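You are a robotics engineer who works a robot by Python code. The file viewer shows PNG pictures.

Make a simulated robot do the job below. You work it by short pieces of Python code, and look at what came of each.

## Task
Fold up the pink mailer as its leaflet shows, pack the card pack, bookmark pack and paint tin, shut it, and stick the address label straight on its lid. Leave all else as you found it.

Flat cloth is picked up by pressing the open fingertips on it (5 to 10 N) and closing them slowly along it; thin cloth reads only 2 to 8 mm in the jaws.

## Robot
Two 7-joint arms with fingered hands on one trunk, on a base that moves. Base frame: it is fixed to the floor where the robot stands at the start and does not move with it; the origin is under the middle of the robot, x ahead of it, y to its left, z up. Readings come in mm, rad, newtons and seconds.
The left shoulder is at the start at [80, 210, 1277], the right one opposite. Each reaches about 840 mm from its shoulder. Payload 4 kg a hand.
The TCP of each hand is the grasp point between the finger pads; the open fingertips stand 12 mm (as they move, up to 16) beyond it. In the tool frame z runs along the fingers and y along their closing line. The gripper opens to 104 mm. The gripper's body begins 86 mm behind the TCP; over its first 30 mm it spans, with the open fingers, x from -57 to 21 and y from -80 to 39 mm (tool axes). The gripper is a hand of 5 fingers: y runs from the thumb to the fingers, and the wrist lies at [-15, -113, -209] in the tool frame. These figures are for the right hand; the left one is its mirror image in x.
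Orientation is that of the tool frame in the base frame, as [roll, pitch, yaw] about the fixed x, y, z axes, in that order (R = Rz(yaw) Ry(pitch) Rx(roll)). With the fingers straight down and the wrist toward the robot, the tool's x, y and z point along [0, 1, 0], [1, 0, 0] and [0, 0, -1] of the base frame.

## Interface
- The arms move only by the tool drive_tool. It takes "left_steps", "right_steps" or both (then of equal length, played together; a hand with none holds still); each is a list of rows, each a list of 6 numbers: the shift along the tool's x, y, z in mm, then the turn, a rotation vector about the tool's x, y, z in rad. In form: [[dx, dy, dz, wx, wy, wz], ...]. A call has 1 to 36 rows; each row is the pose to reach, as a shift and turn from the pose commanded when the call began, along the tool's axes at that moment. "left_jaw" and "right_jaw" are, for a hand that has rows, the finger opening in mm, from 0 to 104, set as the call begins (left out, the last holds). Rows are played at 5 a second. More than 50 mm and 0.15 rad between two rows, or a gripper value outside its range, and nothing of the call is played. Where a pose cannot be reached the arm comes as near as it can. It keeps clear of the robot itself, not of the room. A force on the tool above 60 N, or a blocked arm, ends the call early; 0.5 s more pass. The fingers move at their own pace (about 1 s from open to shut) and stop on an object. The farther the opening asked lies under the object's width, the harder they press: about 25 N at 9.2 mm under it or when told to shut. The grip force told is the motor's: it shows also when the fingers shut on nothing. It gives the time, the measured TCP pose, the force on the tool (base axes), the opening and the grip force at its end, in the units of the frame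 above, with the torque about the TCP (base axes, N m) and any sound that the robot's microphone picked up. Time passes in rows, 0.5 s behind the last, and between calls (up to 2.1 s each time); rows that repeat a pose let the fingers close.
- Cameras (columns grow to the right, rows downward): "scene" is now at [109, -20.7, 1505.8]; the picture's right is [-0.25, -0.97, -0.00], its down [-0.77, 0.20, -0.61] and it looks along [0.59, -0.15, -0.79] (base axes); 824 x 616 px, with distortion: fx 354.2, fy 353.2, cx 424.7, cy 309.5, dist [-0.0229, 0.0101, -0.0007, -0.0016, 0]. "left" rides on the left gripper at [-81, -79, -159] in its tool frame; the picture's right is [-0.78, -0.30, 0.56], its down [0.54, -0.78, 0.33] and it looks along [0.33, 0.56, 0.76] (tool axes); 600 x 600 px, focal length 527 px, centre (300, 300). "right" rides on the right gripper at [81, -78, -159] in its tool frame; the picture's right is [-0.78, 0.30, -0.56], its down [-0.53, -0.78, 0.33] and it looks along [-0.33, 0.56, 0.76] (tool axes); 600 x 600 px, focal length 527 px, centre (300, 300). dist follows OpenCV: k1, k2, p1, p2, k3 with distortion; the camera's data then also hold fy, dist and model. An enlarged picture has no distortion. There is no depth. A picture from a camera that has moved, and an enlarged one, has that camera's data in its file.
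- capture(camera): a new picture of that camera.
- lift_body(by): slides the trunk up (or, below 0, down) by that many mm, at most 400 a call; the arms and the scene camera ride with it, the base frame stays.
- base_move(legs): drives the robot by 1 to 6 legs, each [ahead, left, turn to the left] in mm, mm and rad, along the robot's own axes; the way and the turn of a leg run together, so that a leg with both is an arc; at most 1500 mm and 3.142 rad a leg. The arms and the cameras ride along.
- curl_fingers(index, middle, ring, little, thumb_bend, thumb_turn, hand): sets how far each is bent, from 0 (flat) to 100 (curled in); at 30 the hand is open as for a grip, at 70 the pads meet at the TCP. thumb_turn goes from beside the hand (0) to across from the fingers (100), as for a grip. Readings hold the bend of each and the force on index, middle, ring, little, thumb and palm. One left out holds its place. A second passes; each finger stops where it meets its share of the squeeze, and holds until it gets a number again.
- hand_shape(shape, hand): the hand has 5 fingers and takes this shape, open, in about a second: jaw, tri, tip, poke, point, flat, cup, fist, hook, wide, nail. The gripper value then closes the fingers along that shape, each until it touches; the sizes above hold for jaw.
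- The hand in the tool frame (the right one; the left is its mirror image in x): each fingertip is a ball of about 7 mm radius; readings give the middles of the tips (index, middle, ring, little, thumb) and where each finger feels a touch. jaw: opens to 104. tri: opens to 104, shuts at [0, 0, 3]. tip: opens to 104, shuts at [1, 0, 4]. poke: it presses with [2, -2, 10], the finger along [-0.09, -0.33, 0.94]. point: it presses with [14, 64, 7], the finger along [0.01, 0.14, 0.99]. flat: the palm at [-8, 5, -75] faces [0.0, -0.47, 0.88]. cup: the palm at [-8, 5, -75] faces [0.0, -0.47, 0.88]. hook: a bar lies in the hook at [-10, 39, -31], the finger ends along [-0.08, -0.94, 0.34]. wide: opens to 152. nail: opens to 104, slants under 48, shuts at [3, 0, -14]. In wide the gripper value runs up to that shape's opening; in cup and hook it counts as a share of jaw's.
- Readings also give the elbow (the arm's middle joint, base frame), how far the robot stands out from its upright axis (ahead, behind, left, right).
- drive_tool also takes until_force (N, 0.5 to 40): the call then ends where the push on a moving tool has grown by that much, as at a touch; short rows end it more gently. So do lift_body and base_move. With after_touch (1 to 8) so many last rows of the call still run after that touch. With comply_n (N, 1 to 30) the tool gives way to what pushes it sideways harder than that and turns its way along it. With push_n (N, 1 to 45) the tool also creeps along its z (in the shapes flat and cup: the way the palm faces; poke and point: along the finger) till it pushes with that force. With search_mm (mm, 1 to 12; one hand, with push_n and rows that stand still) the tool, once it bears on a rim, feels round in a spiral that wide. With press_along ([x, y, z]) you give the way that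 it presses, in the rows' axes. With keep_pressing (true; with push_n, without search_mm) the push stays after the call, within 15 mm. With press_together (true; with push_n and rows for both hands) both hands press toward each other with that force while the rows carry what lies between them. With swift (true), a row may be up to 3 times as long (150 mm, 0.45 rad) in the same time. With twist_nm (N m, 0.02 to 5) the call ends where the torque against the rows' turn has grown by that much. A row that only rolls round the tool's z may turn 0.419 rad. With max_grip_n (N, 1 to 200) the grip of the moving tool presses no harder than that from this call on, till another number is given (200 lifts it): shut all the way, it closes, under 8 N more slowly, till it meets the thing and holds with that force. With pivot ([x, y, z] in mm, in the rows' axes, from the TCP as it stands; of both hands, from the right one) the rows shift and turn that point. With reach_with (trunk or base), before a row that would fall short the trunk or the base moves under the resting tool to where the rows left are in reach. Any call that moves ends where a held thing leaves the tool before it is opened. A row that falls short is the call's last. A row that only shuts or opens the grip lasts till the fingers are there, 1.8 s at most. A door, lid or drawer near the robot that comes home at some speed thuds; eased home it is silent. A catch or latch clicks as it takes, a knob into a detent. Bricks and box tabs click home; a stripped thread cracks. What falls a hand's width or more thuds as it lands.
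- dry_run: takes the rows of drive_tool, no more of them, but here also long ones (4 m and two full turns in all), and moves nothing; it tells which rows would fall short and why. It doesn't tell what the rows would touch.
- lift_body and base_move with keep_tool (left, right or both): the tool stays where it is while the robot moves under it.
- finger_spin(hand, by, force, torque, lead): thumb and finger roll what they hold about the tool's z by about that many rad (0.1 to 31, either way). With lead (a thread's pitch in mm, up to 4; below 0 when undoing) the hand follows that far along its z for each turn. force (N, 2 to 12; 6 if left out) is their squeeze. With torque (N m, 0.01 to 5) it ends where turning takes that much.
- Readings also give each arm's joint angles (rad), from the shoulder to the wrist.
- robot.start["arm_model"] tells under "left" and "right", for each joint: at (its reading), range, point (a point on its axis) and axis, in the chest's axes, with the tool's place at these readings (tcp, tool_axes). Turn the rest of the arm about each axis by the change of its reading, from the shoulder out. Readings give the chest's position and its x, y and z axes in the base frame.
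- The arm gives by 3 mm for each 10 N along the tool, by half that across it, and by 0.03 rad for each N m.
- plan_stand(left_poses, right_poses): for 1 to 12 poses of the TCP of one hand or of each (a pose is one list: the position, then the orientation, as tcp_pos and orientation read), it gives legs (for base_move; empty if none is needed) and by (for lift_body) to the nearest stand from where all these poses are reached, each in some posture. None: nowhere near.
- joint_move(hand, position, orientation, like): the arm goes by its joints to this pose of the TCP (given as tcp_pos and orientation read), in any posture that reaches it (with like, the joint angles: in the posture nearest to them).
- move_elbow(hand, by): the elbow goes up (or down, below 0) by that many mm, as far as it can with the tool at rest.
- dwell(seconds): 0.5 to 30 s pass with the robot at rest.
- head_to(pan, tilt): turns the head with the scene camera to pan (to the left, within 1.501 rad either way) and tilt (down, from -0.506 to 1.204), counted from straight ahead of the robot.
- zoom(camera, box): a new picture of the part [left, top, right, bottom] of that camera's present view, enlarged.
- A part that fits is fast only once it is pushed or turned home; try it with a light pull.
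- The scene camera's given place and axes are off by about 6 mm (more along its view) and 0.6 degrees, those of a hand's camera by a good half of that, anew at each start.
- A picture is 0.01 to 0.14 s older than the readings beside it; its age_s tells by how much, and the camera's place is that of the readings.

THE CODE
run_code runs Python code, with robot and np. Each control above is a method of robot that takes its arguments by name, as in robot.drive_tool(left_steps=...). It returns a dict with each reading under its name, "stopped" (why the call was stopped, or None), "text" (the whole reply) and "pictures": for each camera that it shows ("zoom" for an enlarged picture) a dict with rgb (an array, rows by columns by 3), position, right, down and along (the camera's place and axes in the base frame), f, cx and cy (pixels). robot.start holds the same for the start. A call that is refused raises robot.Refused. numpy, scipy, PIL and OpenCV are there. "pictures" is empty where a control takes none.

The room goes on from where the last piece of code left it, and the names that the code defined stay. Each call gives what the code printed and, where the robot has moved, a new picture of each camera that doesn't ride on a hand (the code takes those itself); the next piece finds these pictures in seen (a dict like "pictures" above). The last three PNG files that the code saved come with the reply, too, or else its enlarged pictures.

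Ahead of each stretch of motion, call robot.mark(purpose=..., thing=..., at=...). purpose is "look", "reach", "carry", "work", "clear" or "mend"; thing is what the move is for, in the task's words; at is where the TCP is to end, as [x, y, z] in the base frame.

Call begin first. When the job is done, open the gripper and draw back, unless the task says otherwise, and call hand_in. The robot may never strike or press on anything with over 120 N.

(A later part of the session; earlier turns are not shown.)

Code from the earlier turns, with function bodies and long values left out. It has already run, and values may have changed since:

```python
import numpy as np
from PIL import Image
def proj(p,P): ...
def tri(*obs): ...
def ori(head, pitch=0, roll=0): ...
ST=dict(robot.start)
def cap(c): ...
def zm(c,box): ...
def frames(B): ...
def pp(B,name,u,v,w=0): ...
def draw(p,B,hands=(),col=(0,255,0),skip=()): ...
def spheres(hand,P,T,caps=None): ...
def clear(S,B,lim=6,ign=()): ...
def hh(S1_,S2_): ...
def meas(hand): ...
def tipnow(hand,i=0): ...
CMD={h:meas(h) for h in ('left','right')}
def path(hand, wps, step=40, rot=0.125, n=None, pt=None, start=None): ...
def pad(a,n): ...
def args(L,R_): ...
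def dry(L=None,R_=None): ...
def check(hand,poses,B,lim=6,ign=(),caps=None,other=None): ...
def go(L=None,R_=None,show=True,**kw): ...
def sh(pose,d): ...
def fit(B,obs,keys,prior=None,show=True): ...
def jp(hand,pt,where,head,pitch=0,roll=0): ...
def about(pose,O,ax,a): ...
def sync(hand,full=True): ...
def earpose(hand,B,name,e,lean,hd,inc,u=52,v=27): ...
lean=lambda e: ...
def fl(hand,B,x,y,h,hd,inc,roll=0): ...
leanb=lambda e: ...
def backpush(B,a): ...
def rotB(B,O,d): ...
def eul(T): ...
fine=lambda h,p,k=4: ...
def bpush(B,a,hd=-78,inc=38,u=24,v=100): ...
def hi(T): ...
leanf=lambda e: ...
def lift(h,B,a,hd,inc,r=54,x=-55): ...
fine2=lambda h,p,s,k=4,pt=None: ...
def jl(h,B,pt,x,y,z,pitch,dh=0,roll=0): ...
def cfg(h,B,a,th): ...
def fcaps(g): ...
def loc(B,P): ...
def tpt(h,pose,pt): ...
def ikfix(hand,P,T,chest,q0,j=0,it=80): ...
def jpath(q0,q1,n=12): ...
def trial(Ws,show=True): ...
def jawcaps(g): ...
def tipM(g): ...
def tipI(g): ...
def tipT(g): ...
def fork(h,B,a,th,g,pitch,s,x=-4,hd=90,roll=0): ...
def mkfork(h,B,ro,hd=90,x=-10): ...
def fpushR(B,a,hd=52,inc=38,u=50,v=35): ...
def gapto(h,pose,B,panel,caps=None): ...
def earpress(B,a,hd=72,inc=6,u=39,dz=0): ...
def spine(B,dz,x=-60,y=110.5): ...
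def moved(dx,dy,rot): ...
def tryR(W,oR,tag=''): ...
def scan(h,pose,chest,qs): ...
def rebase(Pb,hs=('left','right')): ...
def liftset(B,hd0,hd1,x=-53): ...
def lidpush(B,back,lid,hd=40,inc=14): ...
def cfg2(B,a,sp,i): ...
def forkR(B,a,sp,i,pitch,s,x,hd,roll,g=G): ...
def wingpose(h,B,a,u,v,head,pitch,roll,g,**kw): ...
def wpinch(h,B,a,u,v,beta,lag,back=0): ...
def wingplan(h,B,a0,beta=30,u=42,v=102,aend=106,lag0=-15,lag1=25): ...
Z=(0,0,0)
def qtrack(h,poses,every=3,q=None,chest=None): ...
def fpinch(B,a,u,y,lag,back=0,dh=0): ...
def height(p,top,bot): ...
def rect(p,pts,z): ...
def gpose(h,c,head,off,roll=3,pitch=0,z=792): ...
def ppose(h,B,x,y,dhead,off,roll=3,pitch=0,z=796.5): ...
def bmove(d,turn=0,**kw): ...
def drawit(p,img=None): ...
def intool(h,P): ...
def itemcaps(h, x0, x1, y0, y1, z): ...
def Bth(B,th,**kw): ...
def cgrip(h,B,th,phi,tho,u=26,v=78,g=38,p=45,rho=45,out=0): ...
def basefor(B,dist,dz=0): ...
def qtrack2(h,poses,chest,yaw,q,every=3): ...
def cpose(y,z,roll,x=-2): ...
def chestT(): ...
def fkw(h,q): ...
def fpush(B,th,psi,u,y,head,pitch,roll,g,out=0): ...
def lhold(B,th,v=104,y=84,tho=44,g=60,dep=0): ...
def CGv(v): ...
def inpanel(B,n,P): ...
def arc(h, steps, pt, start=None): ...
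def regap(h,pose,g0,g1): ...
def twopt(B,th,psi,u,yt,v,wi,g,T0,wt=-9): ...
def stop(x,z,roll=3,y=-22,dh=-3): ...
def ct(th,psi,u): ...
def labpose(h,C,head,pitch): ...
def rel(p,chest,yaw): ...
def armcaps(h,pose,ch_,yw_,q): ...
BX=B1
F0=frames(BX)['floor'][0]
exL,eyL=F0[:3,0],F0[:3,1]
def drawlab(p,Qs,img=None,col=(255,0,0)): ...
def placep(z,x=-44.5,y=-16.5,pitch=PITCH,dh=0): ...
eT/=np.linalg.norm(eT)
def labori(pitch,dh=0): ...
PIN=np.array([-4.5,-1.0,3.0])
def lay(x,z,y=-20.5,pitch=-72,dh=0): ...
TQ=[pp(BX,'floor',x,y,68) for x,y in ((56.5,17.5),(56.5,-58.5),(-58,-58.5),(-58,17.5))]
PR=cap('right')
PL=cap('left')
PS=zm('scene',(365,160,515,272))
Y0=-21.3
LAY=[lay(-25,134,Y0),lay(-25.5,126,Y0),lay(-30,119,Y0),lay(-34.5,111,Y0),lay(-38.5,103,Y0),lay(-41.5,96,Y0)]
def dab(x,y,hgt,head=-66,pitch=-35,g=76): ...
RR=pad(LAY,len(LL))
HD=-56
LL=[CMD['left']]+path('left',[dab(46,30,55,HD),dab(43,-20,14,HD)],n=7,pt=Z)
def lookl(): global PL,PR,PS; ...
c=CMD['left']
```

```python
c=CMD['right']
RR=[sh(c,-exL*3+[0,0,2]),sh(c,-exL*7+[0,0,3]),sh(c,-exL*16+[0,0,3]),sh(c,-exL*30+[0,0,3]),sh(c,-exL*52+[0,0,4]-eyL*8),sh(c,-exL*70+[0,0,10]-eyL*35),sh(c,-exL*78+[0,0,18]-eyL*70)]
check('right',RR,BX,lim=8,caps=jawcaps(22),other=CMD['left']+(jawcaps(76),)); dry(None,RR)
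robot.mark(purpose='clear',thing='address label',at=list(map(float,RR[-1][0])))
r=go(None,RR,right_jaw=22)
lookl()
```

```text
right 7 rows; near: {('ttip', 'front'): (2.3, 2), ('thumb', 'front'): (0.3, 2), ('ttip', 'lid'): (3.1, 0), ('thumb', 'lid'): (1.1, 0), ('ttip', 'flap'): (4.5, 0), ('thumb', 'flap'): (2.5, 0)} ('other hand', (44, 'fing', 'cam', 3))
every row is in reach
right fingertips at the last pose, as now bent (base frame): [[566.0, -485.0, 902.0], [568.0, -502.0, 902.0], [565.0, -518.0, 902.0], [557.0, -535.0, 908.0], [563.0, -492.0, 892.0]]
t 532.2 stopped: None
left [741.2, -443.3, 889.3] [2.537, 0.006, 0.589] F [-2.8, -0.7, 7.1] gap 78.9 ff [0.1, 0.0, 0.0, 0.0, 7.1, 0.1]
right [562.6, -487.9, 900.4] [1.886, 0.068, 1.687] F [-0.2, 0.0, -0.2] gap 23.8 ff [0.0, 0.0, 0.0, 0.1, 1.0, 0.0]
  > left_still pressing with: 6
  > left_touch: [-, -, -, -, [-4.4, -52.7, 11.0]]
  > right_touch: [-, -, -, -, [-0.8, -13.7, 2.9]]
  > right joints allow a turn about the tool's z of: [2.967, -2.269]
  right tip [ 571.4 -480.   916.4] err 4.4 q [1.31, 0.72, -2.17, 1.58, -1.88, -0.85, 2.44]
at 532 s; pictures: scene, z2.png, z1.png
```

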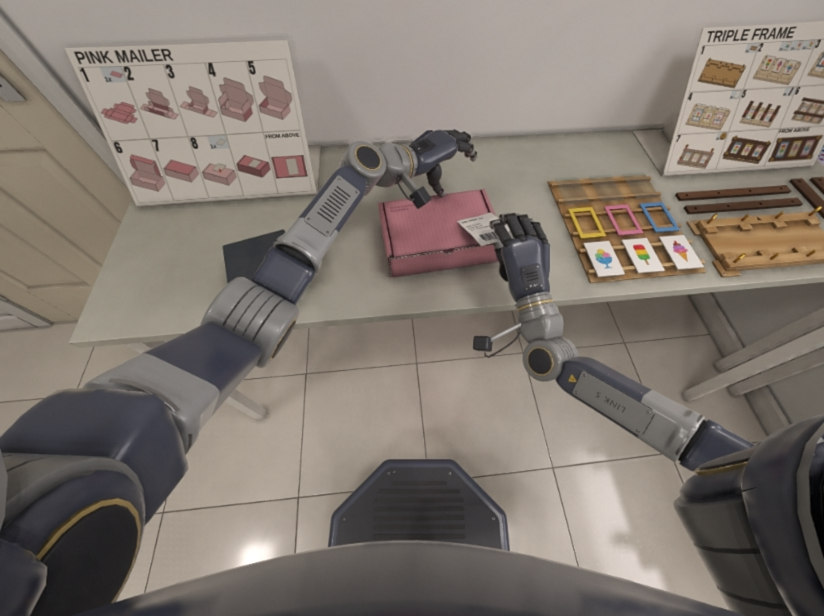

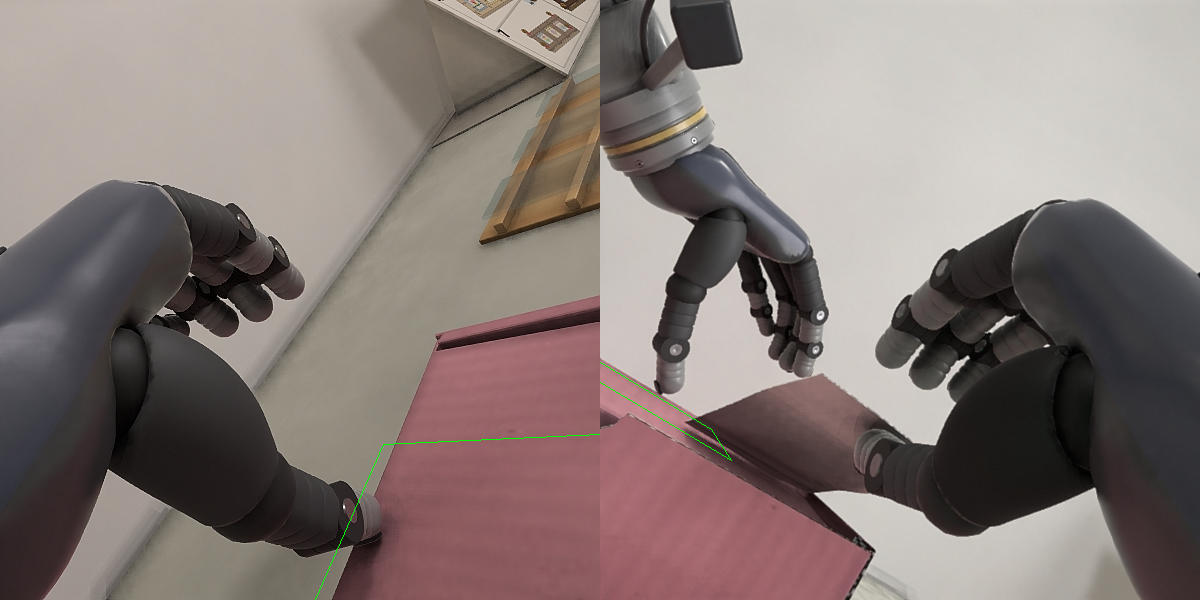

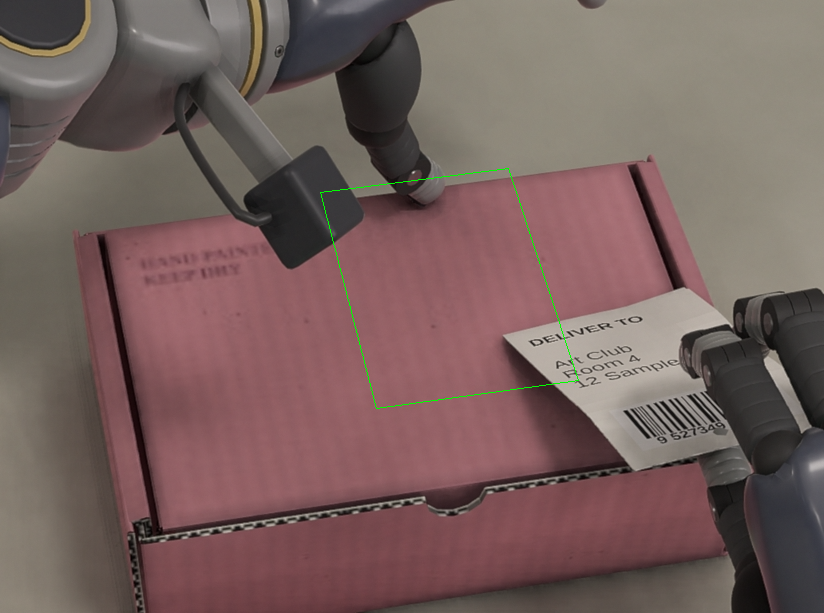

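```python
PS2=zm('scene',(450,200,530,260)); Image.fromarray(PS2['rgb']).save('z1.png')
PR2=zm('right',(60,300,380,600)); Image.fromarray(PR2['rgb']).save('z2.png')
PR3=zm('right',(210,380,350,520)); Image.fromarray(PR3['rgb']).save('z3.png')
print(ST['right_fingertips'],ST['right_touch'],ST['right_finger forces'],ST['right_bend'])
```

```text
[[5.7, 18.6, 4.1], [-11.7, 18.1, 3.8], [-27.5, 17.5, 0.5], [-42.1, 21.2, -12.2], [-0.8, -20.4, 3.4]] [None, None, None, None, [-0.8, -13.7, 2.9]] [0.0, 0.0, 0.0, 0.1, 1.0, 0.0] [62.0, 62.0, 62.0, 61.0, 60.0, 100.0]
at 532 s; pictures: z1.png, z2.png, z3.png
```

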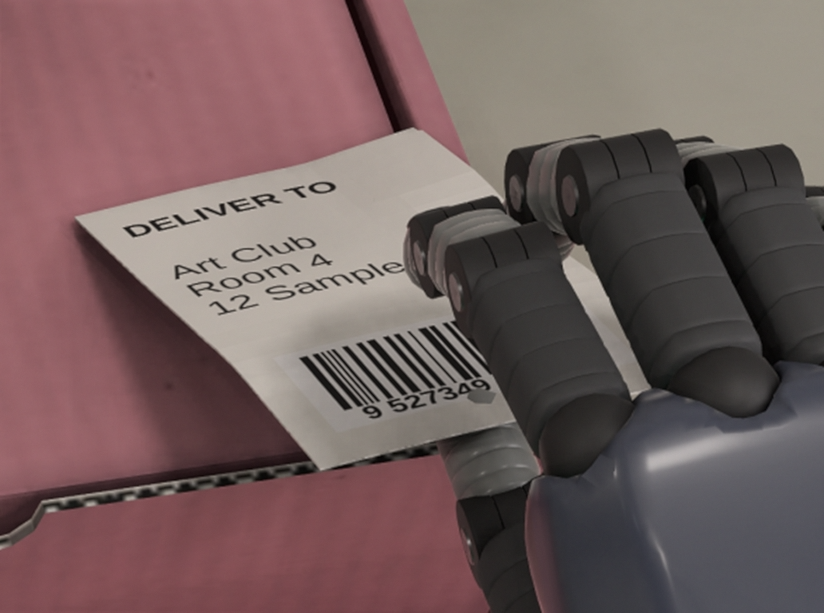

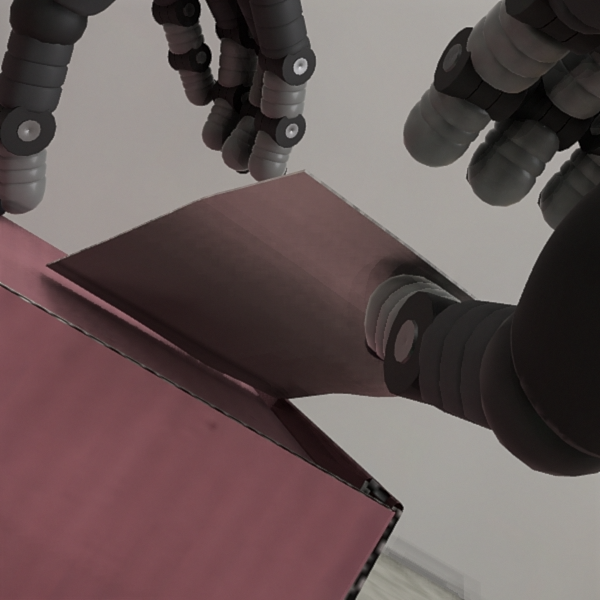

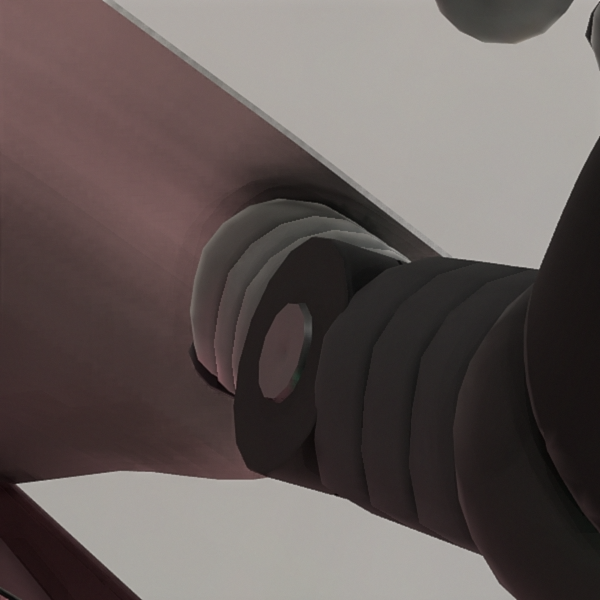

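```python
import inspect
lookl()
P0=cap('scene'); Image.fromarray(P0['rgb']).save('z3.png')
print(ST['text'])
print('PIN',PIN,'eT',eT)
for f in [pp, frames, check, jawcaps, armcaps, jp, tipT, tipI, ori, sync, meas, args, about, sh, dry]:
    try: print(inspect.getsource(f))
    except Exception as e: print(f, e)
```

```text
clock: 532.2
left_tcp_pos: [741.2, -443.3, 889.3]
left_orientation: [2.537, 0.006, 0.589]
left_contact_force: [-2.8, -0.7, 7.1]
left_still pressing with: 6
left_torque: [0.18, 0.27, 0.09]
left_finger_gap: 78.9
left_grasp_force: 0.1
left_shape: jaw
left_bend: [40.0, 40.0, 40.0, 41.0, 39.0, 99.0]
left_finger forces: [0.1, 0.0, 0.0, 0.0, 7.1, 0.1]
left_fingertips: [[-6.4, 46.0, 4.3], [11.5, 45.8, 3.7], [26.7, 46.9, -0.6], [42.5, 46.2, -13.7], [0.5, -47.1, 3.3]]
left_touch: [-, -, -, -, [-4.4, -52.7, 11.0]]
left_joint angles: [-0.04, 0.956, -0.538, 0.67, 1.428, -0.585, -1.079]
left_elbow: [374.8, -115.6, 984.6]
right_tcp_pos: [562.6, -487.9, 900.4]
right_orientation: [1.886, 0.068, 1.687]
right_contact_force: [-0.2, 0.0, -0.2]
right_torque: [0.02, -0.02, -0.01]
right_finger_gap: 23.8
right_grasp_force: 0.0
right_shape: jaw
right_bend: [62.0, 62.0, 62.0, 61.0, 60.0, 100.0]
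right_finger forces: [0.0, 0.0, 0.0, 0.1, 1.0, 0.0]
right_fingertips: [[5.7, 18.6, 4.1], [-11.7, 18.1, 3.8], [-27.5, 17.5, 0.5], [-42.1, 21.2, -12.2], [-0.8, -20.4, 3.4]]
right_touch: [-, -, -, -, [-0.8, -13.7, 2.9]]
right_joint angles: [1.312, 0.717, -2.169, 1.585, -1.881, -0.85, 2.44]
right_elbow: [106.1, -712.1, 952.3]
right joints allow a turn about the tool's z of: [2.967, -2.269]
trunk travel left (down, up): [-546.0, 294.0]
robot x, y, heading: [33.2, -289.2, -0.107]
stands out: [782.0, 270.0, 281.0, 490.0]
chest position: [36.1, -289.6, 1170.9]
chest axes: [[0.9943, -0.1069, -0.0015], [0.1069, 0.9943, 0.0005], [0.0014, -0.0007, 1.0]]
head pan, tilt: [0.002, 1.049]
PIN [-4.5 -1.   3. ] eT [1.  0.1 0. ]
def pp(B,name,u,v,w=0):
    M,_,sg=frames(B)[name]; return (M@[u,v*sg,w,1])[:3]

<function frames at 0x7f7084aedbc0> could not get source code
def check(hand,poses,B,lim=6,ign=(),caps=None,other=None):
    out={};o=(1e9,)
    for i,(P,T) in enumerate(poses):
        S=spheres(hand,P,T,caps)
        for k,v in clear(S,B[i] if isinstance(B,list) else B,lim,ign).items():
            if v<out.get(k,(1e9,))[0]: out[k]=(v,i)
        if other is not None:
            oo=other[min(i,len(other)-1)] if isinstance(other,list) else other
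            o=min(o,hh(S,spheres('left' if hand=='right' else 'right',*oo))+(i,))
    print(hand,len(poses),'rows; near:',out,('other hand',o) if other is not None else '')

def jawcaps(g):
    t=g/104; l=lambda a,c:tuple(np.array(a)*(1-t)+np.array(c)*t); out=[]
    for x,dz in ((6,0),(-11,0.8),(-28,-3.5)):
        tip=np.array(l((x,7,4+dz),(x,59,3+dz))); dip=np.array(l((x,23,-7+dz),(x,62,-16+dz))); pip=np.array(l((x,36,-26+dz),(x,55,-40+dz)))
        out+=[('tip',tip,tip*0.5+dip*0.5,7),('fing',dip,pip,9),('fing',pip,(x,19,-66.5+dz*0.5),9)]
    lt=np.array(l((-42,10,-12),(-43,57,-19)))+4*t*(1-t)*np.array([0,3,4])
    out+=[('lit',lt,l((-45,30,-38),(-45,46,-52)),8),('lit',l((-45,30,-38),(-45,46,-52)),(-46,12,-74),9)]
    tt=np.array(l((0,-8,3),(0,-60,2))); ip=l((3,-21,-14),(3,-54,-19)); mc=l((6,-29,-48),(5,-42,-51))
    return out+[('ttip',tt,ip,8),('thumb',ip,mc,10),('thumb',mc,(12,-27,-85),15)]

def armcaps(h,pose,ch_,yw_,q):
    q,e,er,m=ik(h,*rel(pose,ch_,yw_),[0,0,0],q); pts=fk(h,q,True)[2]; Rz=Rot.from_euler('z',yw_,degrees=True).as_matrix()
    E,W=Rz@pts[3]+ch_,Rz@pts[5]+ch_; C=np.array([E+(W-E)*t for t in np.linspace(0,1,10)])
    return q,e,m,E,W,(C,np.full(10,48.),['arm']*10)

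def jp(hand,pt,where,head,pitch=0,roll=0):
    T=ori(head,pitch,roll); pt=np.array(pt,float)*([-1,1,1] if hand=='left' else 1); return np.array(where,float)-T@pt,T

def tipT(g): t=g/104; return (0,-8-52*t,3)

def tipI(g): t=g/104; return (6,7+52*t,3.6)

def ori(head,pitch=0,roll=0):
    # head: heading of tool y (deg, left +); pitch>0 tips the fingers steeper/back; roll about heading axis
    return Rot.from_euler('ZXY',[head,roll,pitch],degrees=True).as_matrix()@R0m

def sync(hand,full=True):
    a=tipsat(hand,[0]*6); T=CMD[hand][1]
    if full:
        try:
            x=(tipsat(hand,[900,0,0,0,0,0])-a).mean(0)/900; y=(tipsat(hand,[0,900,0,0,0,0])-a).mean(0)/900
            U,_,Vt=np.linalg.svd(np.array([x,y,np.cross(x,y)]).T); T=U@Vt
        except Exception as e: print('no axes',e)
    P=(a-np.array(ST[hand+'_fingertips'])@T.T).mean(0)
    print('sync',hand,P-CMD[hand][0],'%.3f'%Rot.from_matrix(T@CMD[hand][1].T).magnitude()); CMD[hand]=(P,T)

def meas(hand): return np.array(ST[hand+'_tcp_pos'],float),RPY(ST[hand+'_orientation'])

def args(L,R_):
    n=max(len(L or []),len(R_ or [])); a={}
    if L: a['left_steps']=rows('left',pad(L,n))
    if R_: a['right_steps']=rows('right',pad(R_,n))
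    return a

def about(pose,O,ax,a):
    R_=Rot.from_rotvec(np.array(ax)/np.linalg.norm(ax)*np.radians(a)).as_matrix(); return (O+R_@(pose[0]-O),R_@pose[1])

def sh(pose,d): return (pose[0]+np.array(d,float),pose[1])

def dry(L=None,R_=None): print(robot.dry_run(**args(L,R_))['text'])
at 532 s; pictures: z2.png, z1.png, z3.png
```

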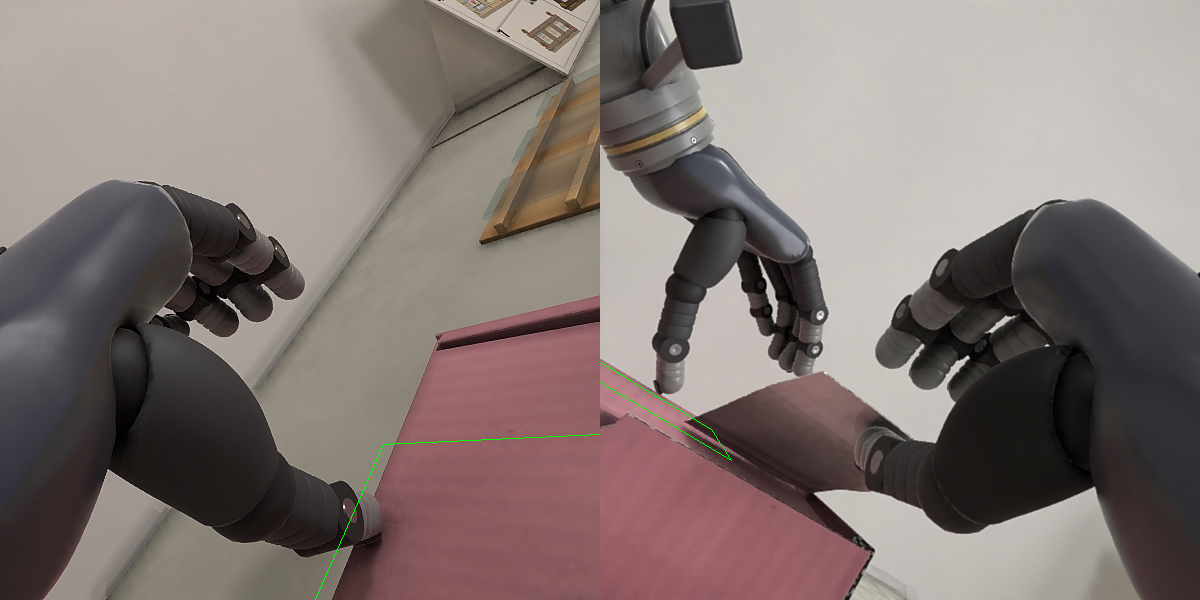

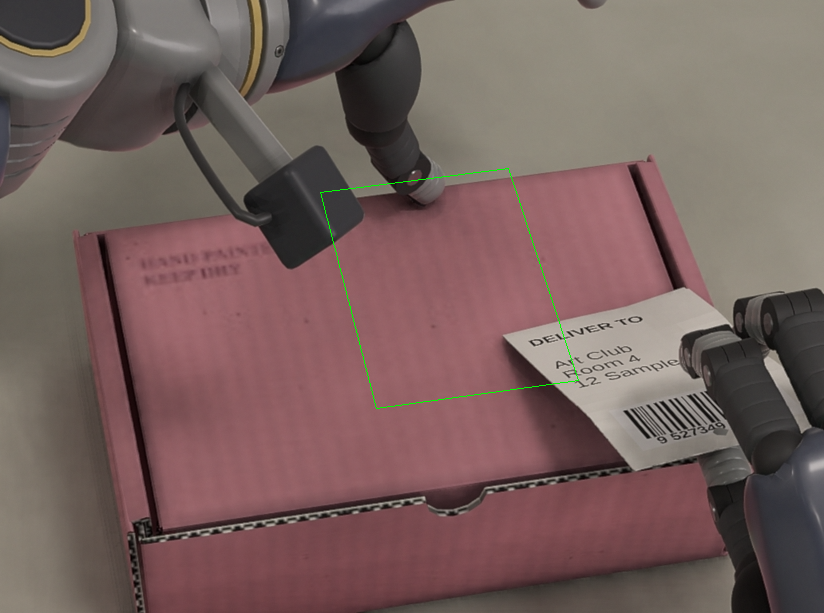

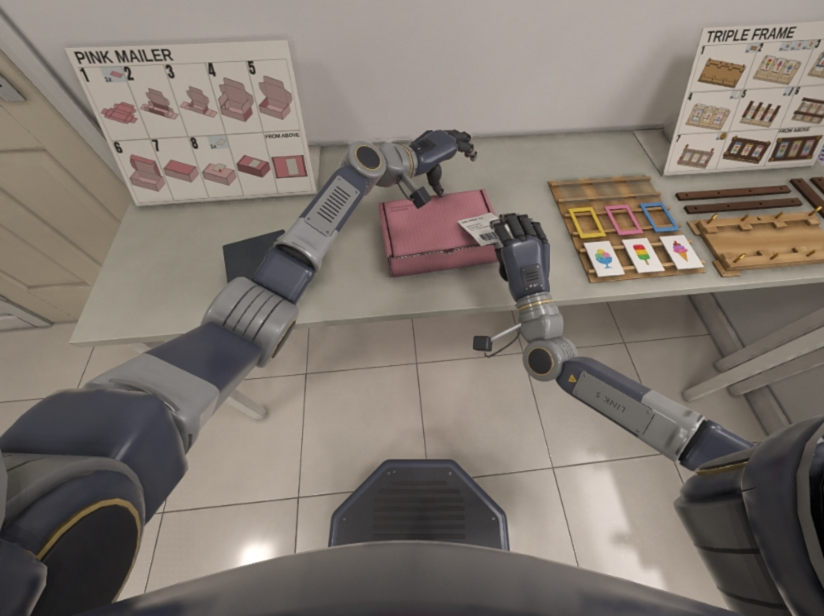

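```python
import linecache
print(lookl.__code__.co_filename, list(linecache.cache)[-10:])
fn=lookl.__code__.co_filename
obs=[(PS,'lid',0,105,104,234),(PS,'lid',0,-105,630,165),(PS,'lid',145,105,160,528),(PS,'front',68,113,143,542)]
for s in (1,-1):
    o=[(p,n,u,v*(s if n=='lid' else 1),a,b) for p,n,u,v,a,b in obs]
    print([ (n,u,v,np.round(proj(PS,pp(BX,n,u,v)))) for p,n,u,v,a,b in o])
```

```text
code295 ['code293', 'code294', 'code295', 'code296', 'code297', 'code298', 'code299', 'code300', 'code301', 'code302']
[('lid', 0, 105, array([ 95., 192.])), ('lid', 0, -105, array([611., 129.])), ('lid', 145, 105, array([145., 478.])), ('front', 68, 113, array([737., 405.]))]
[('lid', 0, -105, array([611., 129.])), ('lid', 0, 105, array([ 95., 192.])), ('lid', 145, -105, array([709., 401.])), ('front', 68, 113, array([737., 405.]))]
at 532 s; pictures: none, as the robot has not moved
```

```python
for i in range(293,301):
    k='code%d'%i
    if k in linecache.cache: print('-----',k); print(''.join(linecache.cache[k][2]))
obs=[(PS,'lid',0,105,104,234),(PS,'lid',0,-105,630,165),(PS,'lid',145,105,160,528),(PS,'front',68,-113,143,542)]
B2=fit(BX,obs,['x','y','yaw'])
Image.fromarray(draw(PS,B2)).save('z1.png')
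Image.fromarray(np.hstack([draw(p,B2) for p in (PL,PR)])).save('z2.png')
```

```text
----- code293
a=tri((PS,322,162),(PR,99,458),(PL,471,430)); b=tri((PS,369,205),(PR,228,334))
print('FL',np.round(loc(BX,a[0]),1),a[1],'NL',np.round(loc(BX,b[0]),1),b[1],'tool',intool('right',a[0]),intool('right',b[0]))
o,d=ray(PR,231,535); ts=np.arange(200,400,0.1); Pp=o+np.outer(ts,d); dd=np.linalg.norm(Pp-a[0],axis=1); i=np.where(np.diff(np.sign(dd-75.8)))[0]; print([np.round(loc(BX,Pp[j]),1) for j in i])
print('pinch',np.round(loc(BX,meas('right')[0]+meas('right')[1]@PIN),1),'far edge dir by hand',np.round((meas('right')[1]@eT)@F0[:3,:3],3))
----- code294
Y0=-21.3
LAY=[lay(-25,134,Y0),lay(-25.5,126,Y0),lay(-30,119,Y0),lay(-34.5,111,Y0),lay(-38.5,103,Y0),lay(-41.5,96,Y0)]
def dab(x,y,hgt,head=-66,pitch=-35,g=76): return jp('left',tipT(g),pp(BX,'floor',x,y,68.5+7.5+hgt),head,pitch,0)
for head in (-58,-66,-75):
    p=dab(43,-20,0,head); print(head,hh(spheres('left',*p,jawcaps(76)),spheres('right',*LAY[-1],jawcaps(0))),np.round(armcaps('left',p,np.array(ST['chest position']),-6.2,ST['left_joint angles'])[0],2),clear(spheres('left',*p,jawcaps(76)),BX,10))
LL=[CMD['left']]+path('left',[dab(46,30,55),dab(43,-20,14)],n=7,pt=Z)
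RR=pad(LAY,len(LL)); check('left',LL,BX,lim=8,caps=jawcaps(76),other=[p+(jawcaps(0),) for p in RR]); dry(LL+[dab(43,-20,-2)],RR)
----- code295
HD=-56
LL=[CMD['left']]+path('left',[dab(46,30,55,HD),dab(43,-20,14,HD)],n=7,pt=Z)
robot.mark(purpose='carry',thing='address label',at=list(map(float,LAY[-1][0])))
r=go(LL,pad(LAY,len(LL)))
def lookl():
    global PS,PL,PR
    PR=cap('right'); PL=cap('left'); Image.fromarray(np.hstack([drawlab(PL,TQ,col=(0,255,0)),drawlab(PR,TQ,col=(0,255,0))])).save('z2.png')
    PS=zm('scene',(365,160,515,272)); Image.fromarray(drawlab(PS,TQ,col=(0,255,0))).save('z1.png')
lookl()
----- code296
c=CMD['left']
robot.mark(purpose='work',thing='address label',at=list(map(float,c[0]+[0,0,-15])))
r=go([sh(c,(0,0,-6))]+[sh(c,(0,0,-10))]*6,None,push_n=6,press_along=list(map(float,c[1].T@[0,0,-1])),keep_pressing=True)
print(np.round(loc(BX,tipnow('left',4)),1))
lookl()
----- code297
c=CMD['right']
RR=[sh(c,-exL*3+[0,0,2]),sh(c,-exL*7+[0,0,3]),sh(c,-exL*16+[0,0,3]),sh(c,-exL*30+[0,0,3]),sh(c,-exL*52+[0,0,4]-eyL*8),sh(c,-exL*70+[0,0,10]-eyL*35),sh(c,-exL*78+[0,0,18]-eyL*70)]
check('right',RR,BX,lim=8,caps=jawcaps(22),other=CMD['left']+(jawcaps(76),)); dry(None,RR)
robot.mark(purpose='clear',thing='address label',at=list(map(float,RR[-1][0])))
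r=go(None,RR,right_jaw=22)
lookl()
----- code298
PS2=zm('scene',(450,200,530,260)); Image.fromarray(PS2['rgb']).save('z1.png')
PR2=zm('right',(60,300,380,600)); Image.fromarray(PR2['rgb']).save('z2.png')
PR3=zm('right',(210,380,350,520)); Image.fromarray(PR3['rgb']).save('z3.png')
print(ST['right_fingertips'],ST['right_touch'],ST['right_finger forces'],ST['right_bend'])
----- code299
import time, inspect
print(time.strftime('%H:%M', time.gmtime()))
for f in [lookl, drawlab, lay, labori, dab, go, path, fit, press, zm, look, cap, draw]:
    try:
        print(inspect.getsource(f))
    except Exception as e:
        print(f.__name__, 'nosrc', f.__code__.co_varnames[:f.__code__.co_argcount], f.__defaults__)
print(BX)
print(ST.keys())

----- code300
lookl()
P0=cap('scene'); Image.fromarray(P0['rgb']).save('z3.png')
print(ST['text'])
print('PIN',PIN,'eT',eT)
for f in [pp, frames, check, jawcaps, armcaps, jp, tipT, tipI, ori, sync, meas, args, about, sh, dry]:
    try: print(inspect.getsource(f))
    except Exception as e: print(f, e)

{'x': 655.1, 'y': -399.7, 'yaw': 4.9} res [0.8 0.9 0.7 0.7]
at 532 s; pictures: z1.png, z2.png
```

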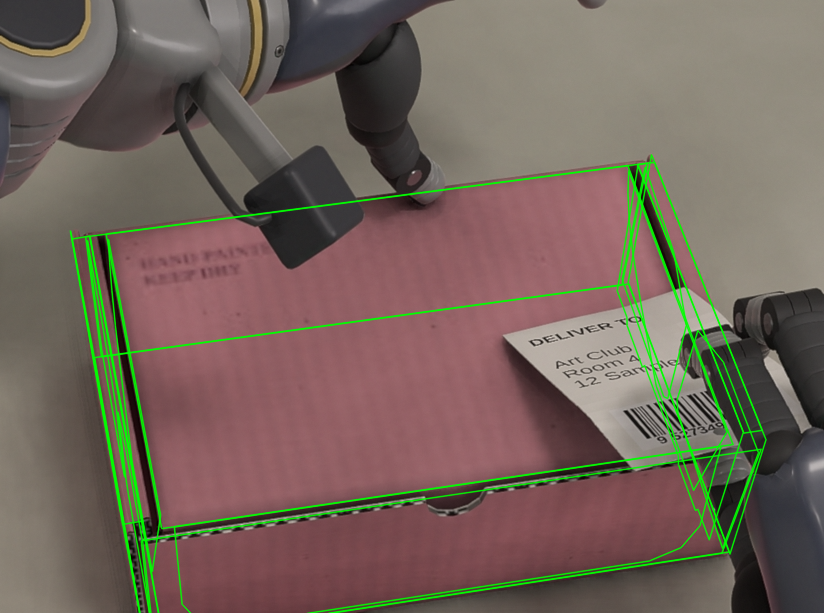

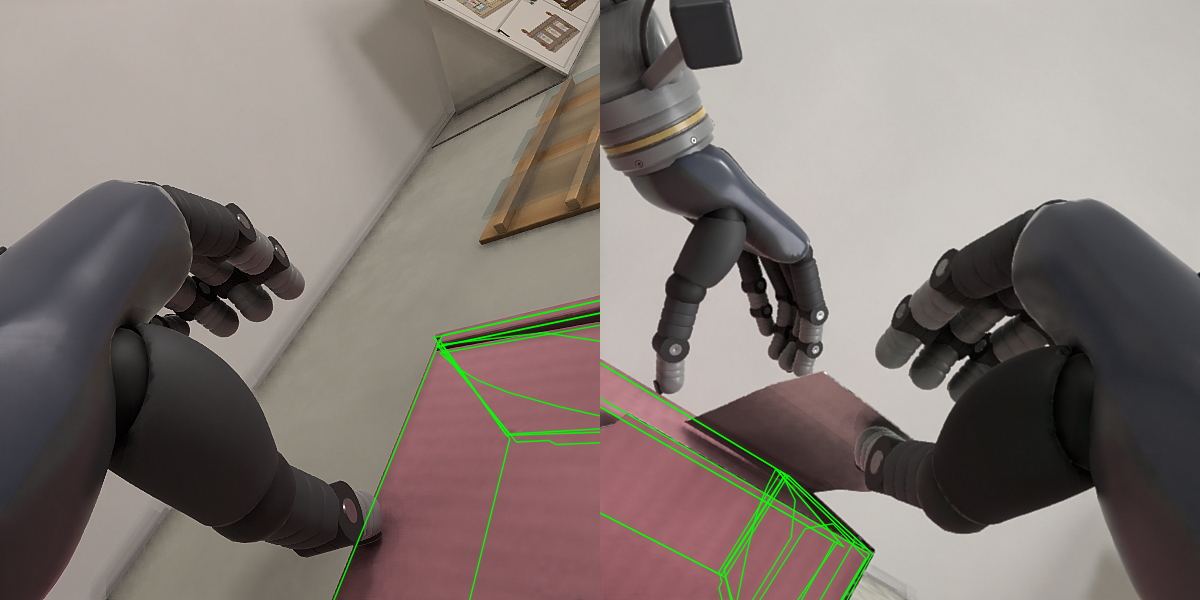

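```python
BXold=BX; BX=B2
def settarget(cx=-0.8,cy=-20.5):
    global F0,exL,eyL,TQ
    F0=frames(BX)['floor'][0]; exL=F0[:3,0]; eyL=F0[:3,1]
    TQ=[pp(BX,'floor',cx+a*57.3,cy+b*38,67.9+a*1.0) for a,b in ((1,1),(1,-1),(-1,-1),(-1,1))]
print('old TQ',[np.round(loc(BXold,q),1) for q in TQ], exL,eyL)
settarget(); print(exL,eyL)
print('left thumb',np.round(loc(BX,tipnow('left',4)),1),'right thumb',np.round(loc(BX,tipnow('right',4)),1))
a=tri((PS,503,335),(PR,86,420)); b=tri((PS,635,470),(PR,225,373)); c=tri((PS,686,288),(PR,215,492))
for n,x in (('FL',a),('NL',b),('FR',c)): print(n,np.round(loc(BX,x[0]),1),x[1],intool('right',x[0]))
PR2=zm('right',(70,330,330,560)); Image.fromarray(PR2['rgb']).save('z2.png')
PS2=zm('scene',(450,200,530,260)); Image.fromarray(PS2['rgb']).save('z1.png')
```

```text
old TQ [array([56.5, 17.5, 68. ]), array([ 56.5, -58.5,  68. ]), array([-58. , -58.5,  68. ]), array([-58. ,  17.5,  68. ])] [1.  0.1 0. ] [-0.1  1.   0. ]
[1.  0.1 0. ] [-0.1  1.   0. ]
left thumb [ 64.5 -18.4  76.8] right thumb [-102.8  -82.2   97.1]
FL [-11.1 -33.3  70.9] [0.1, 0.1] [ 47.  -13.4  99.1]
NL [-114.8  -49.8  110.5] [0.1, 0.1] [ 31.   -8.9 -11.9]
FR [  -1.9 -108.1   72.2] [1.2, 1.2] [-27.9 -14.8 106.9]
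at 532 s; pictures: z2.png, z1.png
```

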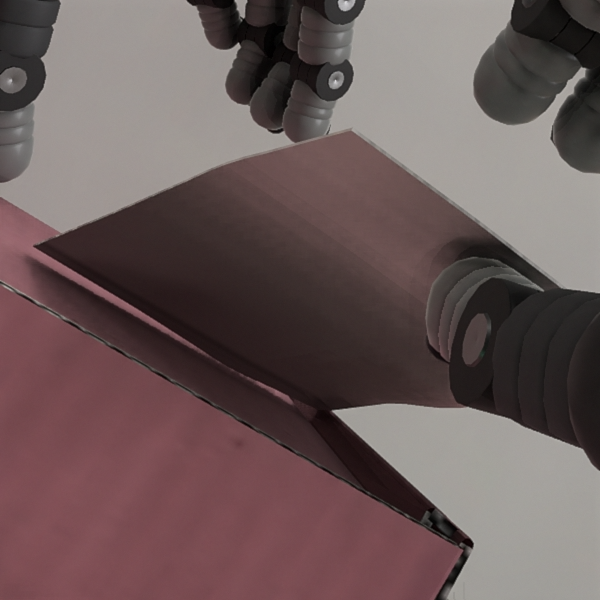

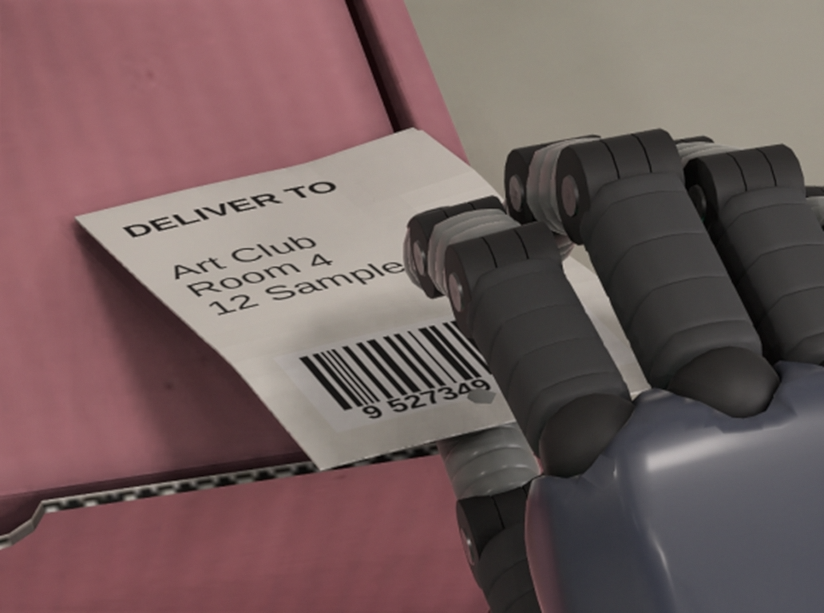

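```python
c=CMD['right']; print(np.round(c[0]-meas('right')[0],1))
RR=[c,c,sh(c,exL*2+[0,0,3]),sh(c,exL*7+[0,0,14]+eyL*2),sh(c,exL*15+[0,0,26]+eyL*8),sh(c,exL*26+[0,0,33]+eyL*22)]
check('right',RR,BX,lim=8,caps=jawcaps(0),other=CMD['left']+(jawcaps(76),)); dry(None,RR)
robot.mark(purpose='mend',thing='address label',at=list(map(float,RR[-1][0])))
r=go(None,RR,right_jaw=0,max_grip_n=6)
print(r['stopped'],ST['right_finger forces'],ST['right_touch'],ST['right_fingertips'])
lookl()
```

```text
[ 0.  -4.  -1.8]
right 6 rows; near: {} ('other hand', (73, 'fing', 'cam', 5))
every row is in reach
right fingertips at the last pose, as now bent (base frame): [[595.0, -459.0, 947.0], [597.0, -476.0, 948.0], [595.0, -492.0, 951.0], [587.0, -508.0, 958.0], [583.0, -469.0, 912.0]]
t 535.4 stopped: None
left [744.4, -442.0, 890.2] [2.534, 0.003, 0.593] F [-1.0, -0.3, 5.8] gap 78.2 ff [0.0, 0.0, 0.0, 0.0, 6.4, 0.0]
right [585.2, -467.4, 930.8] [1.887, 0.068, 1.688] F [0.8, -0.6, -0.6] gap 0.0 ff [3.3, 1.2, 0.0, 0.0, 3.6, 0.0]
  > left_still pressing with: 6
  > left_touch: [-, -, -, -, [-4.3, -52.3, 11.2]]
  > right_touch: [[5.7, -3.2, 2.7], [-12.5, -3.2, 2.8], -, -, [1.0, -4.4, 2.3]]
  > right joints allow a turn about the tool's z of: [5.585, -2.094]
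  right tip [ 589.3 -460.9  929.8] err 1.6 q [1.22, 0.66, -2.01, 1.62, -1.81, -0.73, 2.31]
None [3.3, 1.2, 0.0, 0.0, 3.6, 0.0] [[5.7, -3.2, 2.7], [-12.5, -3.2, 2.8], None, None, [1.0, -4.4, 2.3]] [[6.0, 0.9, 4.8], [-11.2, 3.4, 3.8], [-27.4, 0.0, -0.9], [-41.6, 2.9, -13.2], [1.0, -9.8, 3.0]]
at 535 s; pictures: scene, z2.png, z1.png
```

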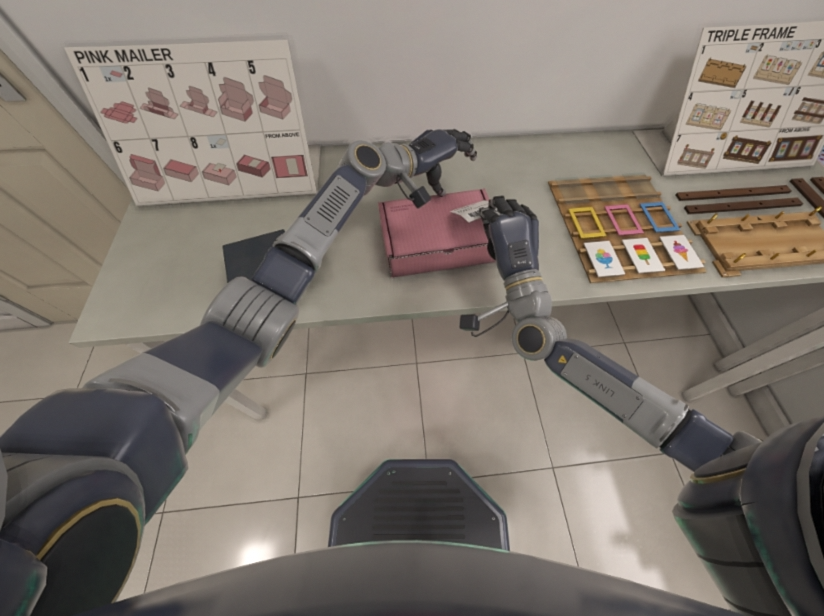

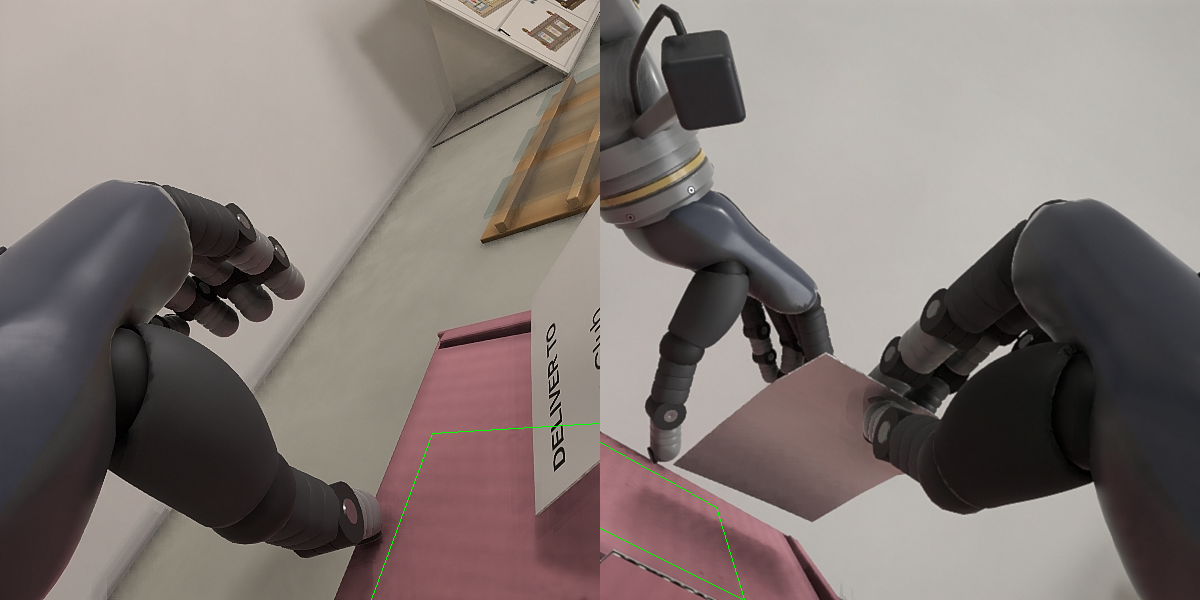

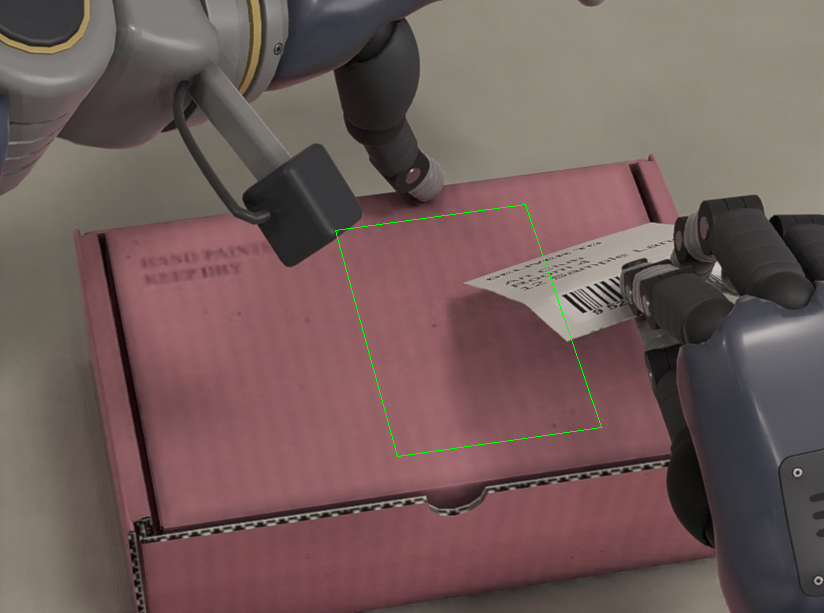

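```python
PS2=zm('scene',(440,190,510,242)); Image.fromarray(PS2['rgb']).save('z1.png')
PR2=zm('right',(60,320,320,580)); PL2=zm('left',(330,190,600,560))
Image.fromarray(PR2['rgb']).save('z2.png'); Image.fromarray(PL2['rgb']).save('z3.png')
a=tri((PS,463,283),(PR,73,465),(PL,537,516)); b=tri((PS,567,341),(PR,230,354)); c=tri((PS,643,222),(PR,213,521))
for n,x in (('FL',a),('NL',b),('FR',c)): print(n,np.round(loc(BX,x[0]),1),x[1],intool('right',x[0]), proj(PS2,x[0]),proj(PR2,x[0]),proj(PL2,x[0]))
```

```text
FL [  4.3 -20.1  83.5] [0.6, 0.5, 1.0] [ 43.1 -33.3  96.2] [112.7 257.9] [ 27.1 334.4] [494.4 521.4]
NL [-88.3 -29.1 146.7] [0.5, 0.5] [ 32.7  -2.6 -11.5] [340.8 379.2] [389.2  76.9] [1728.7 -307.5]
FR [ 15.4 -92.9  91.1] [1.5, 1.5] [-30.4 -28.  103.8] [509.7 124. ] [347.1 460.4] [484.8 176.1]
at 535 s; pictures: z1.png, z2.png, z3.png
```

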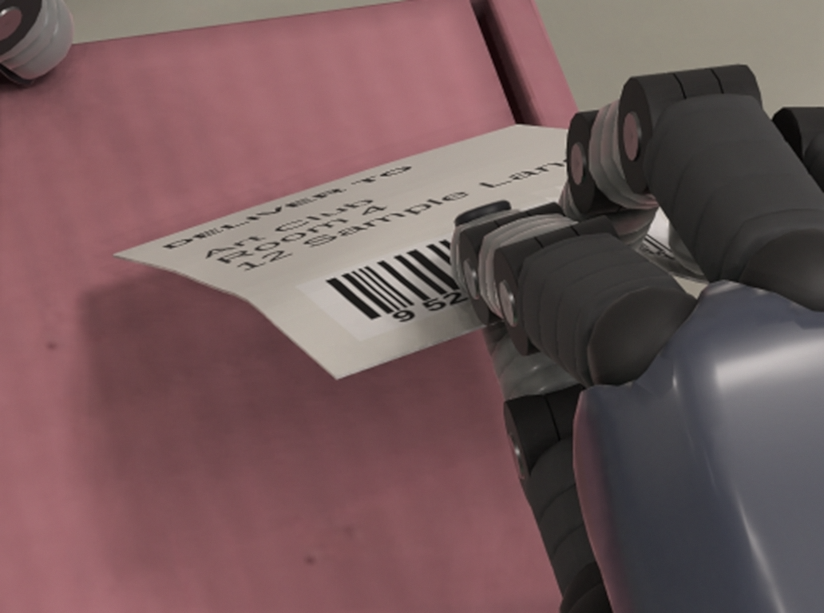

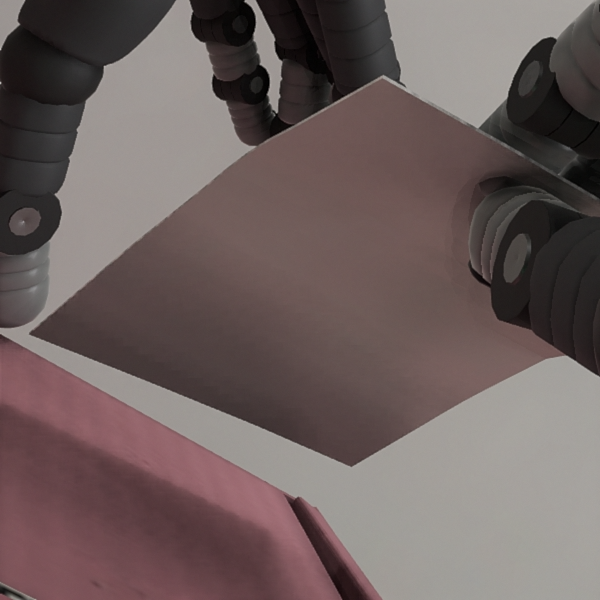

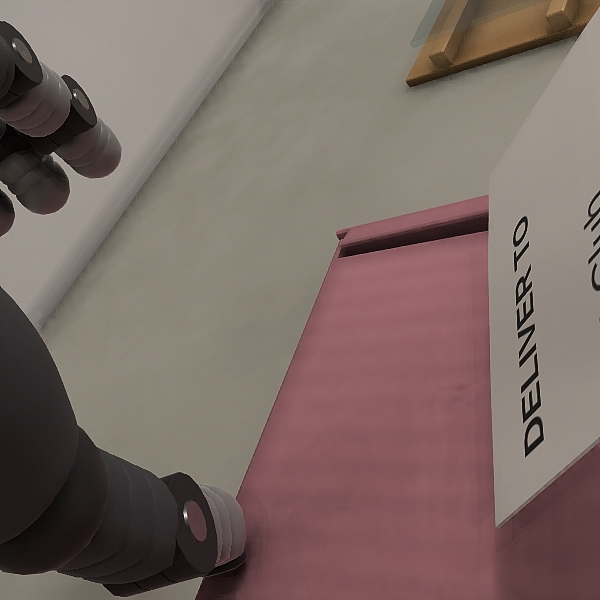

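```python
a=tri((PS2,114,255),(PR2,29,333),(PL2,497,527)); b=tri((PS2,337,379),(PR2,385,76)); c=tri((PS2,516,125),(PR2,353,466),(PL2,488,180)); m=tri((PS2,248,300),(PR2,250,150))
Pm,Tm=meas('right'); it=lambda P:Tm.T@(P-Pm)
for n,x in (('FL',a),('NL',b),('FR',c),('ML',m)): print(n,np.round(loc(BX,x[0]),1),x[1],np.round(it(x[0]),1))
e=it(a[0])-it(c[0]); print('width',np.linalg.norm(e),np.round(e/np.linalg.norm(e),3),'old eT',np.round(eT*100,1))
e/=np.linalg.norm(e)
print('lateral coord FL,ML,NL',it(a[0])@e,it(m[0])@e,it(b[0])@e, 'thumb',np.array([1.0,-4.4,2.3])@e)
print('len',np.linalg.norm(a[0]-m[0]),np.linalg.norm(m[0]-b[0]))
```

```text
FL [  4.2 -20.   83.7] [0.5, 0.3, 0.8] [ 43.2 -33.1  96. ]
NL [-88.  -28.6 146.5] [0.0, 0.0] [ 33.2  -2.6 -11.2]
FR [ 15.8 -94.3  90.1] [0.2, 0.8, 0.9] [-31.7 -28.9 104.4]
ML [-54.5 -24.9 130.4] [0.0, 0.0] [37.  -7.3 25.7]
width 75.47348018566177 [ 1.  -0.1 -0.1] old eT [99.7  8.1  1.7]
lateral coord FL,ML,NL 34.04346413792259 34.250408459390215 34.356107026400615 thumb 0.9791636388187706
len 75.15436012023314 37.344996395068264
at 535 s; pictures: none, as the robot has not moved
```

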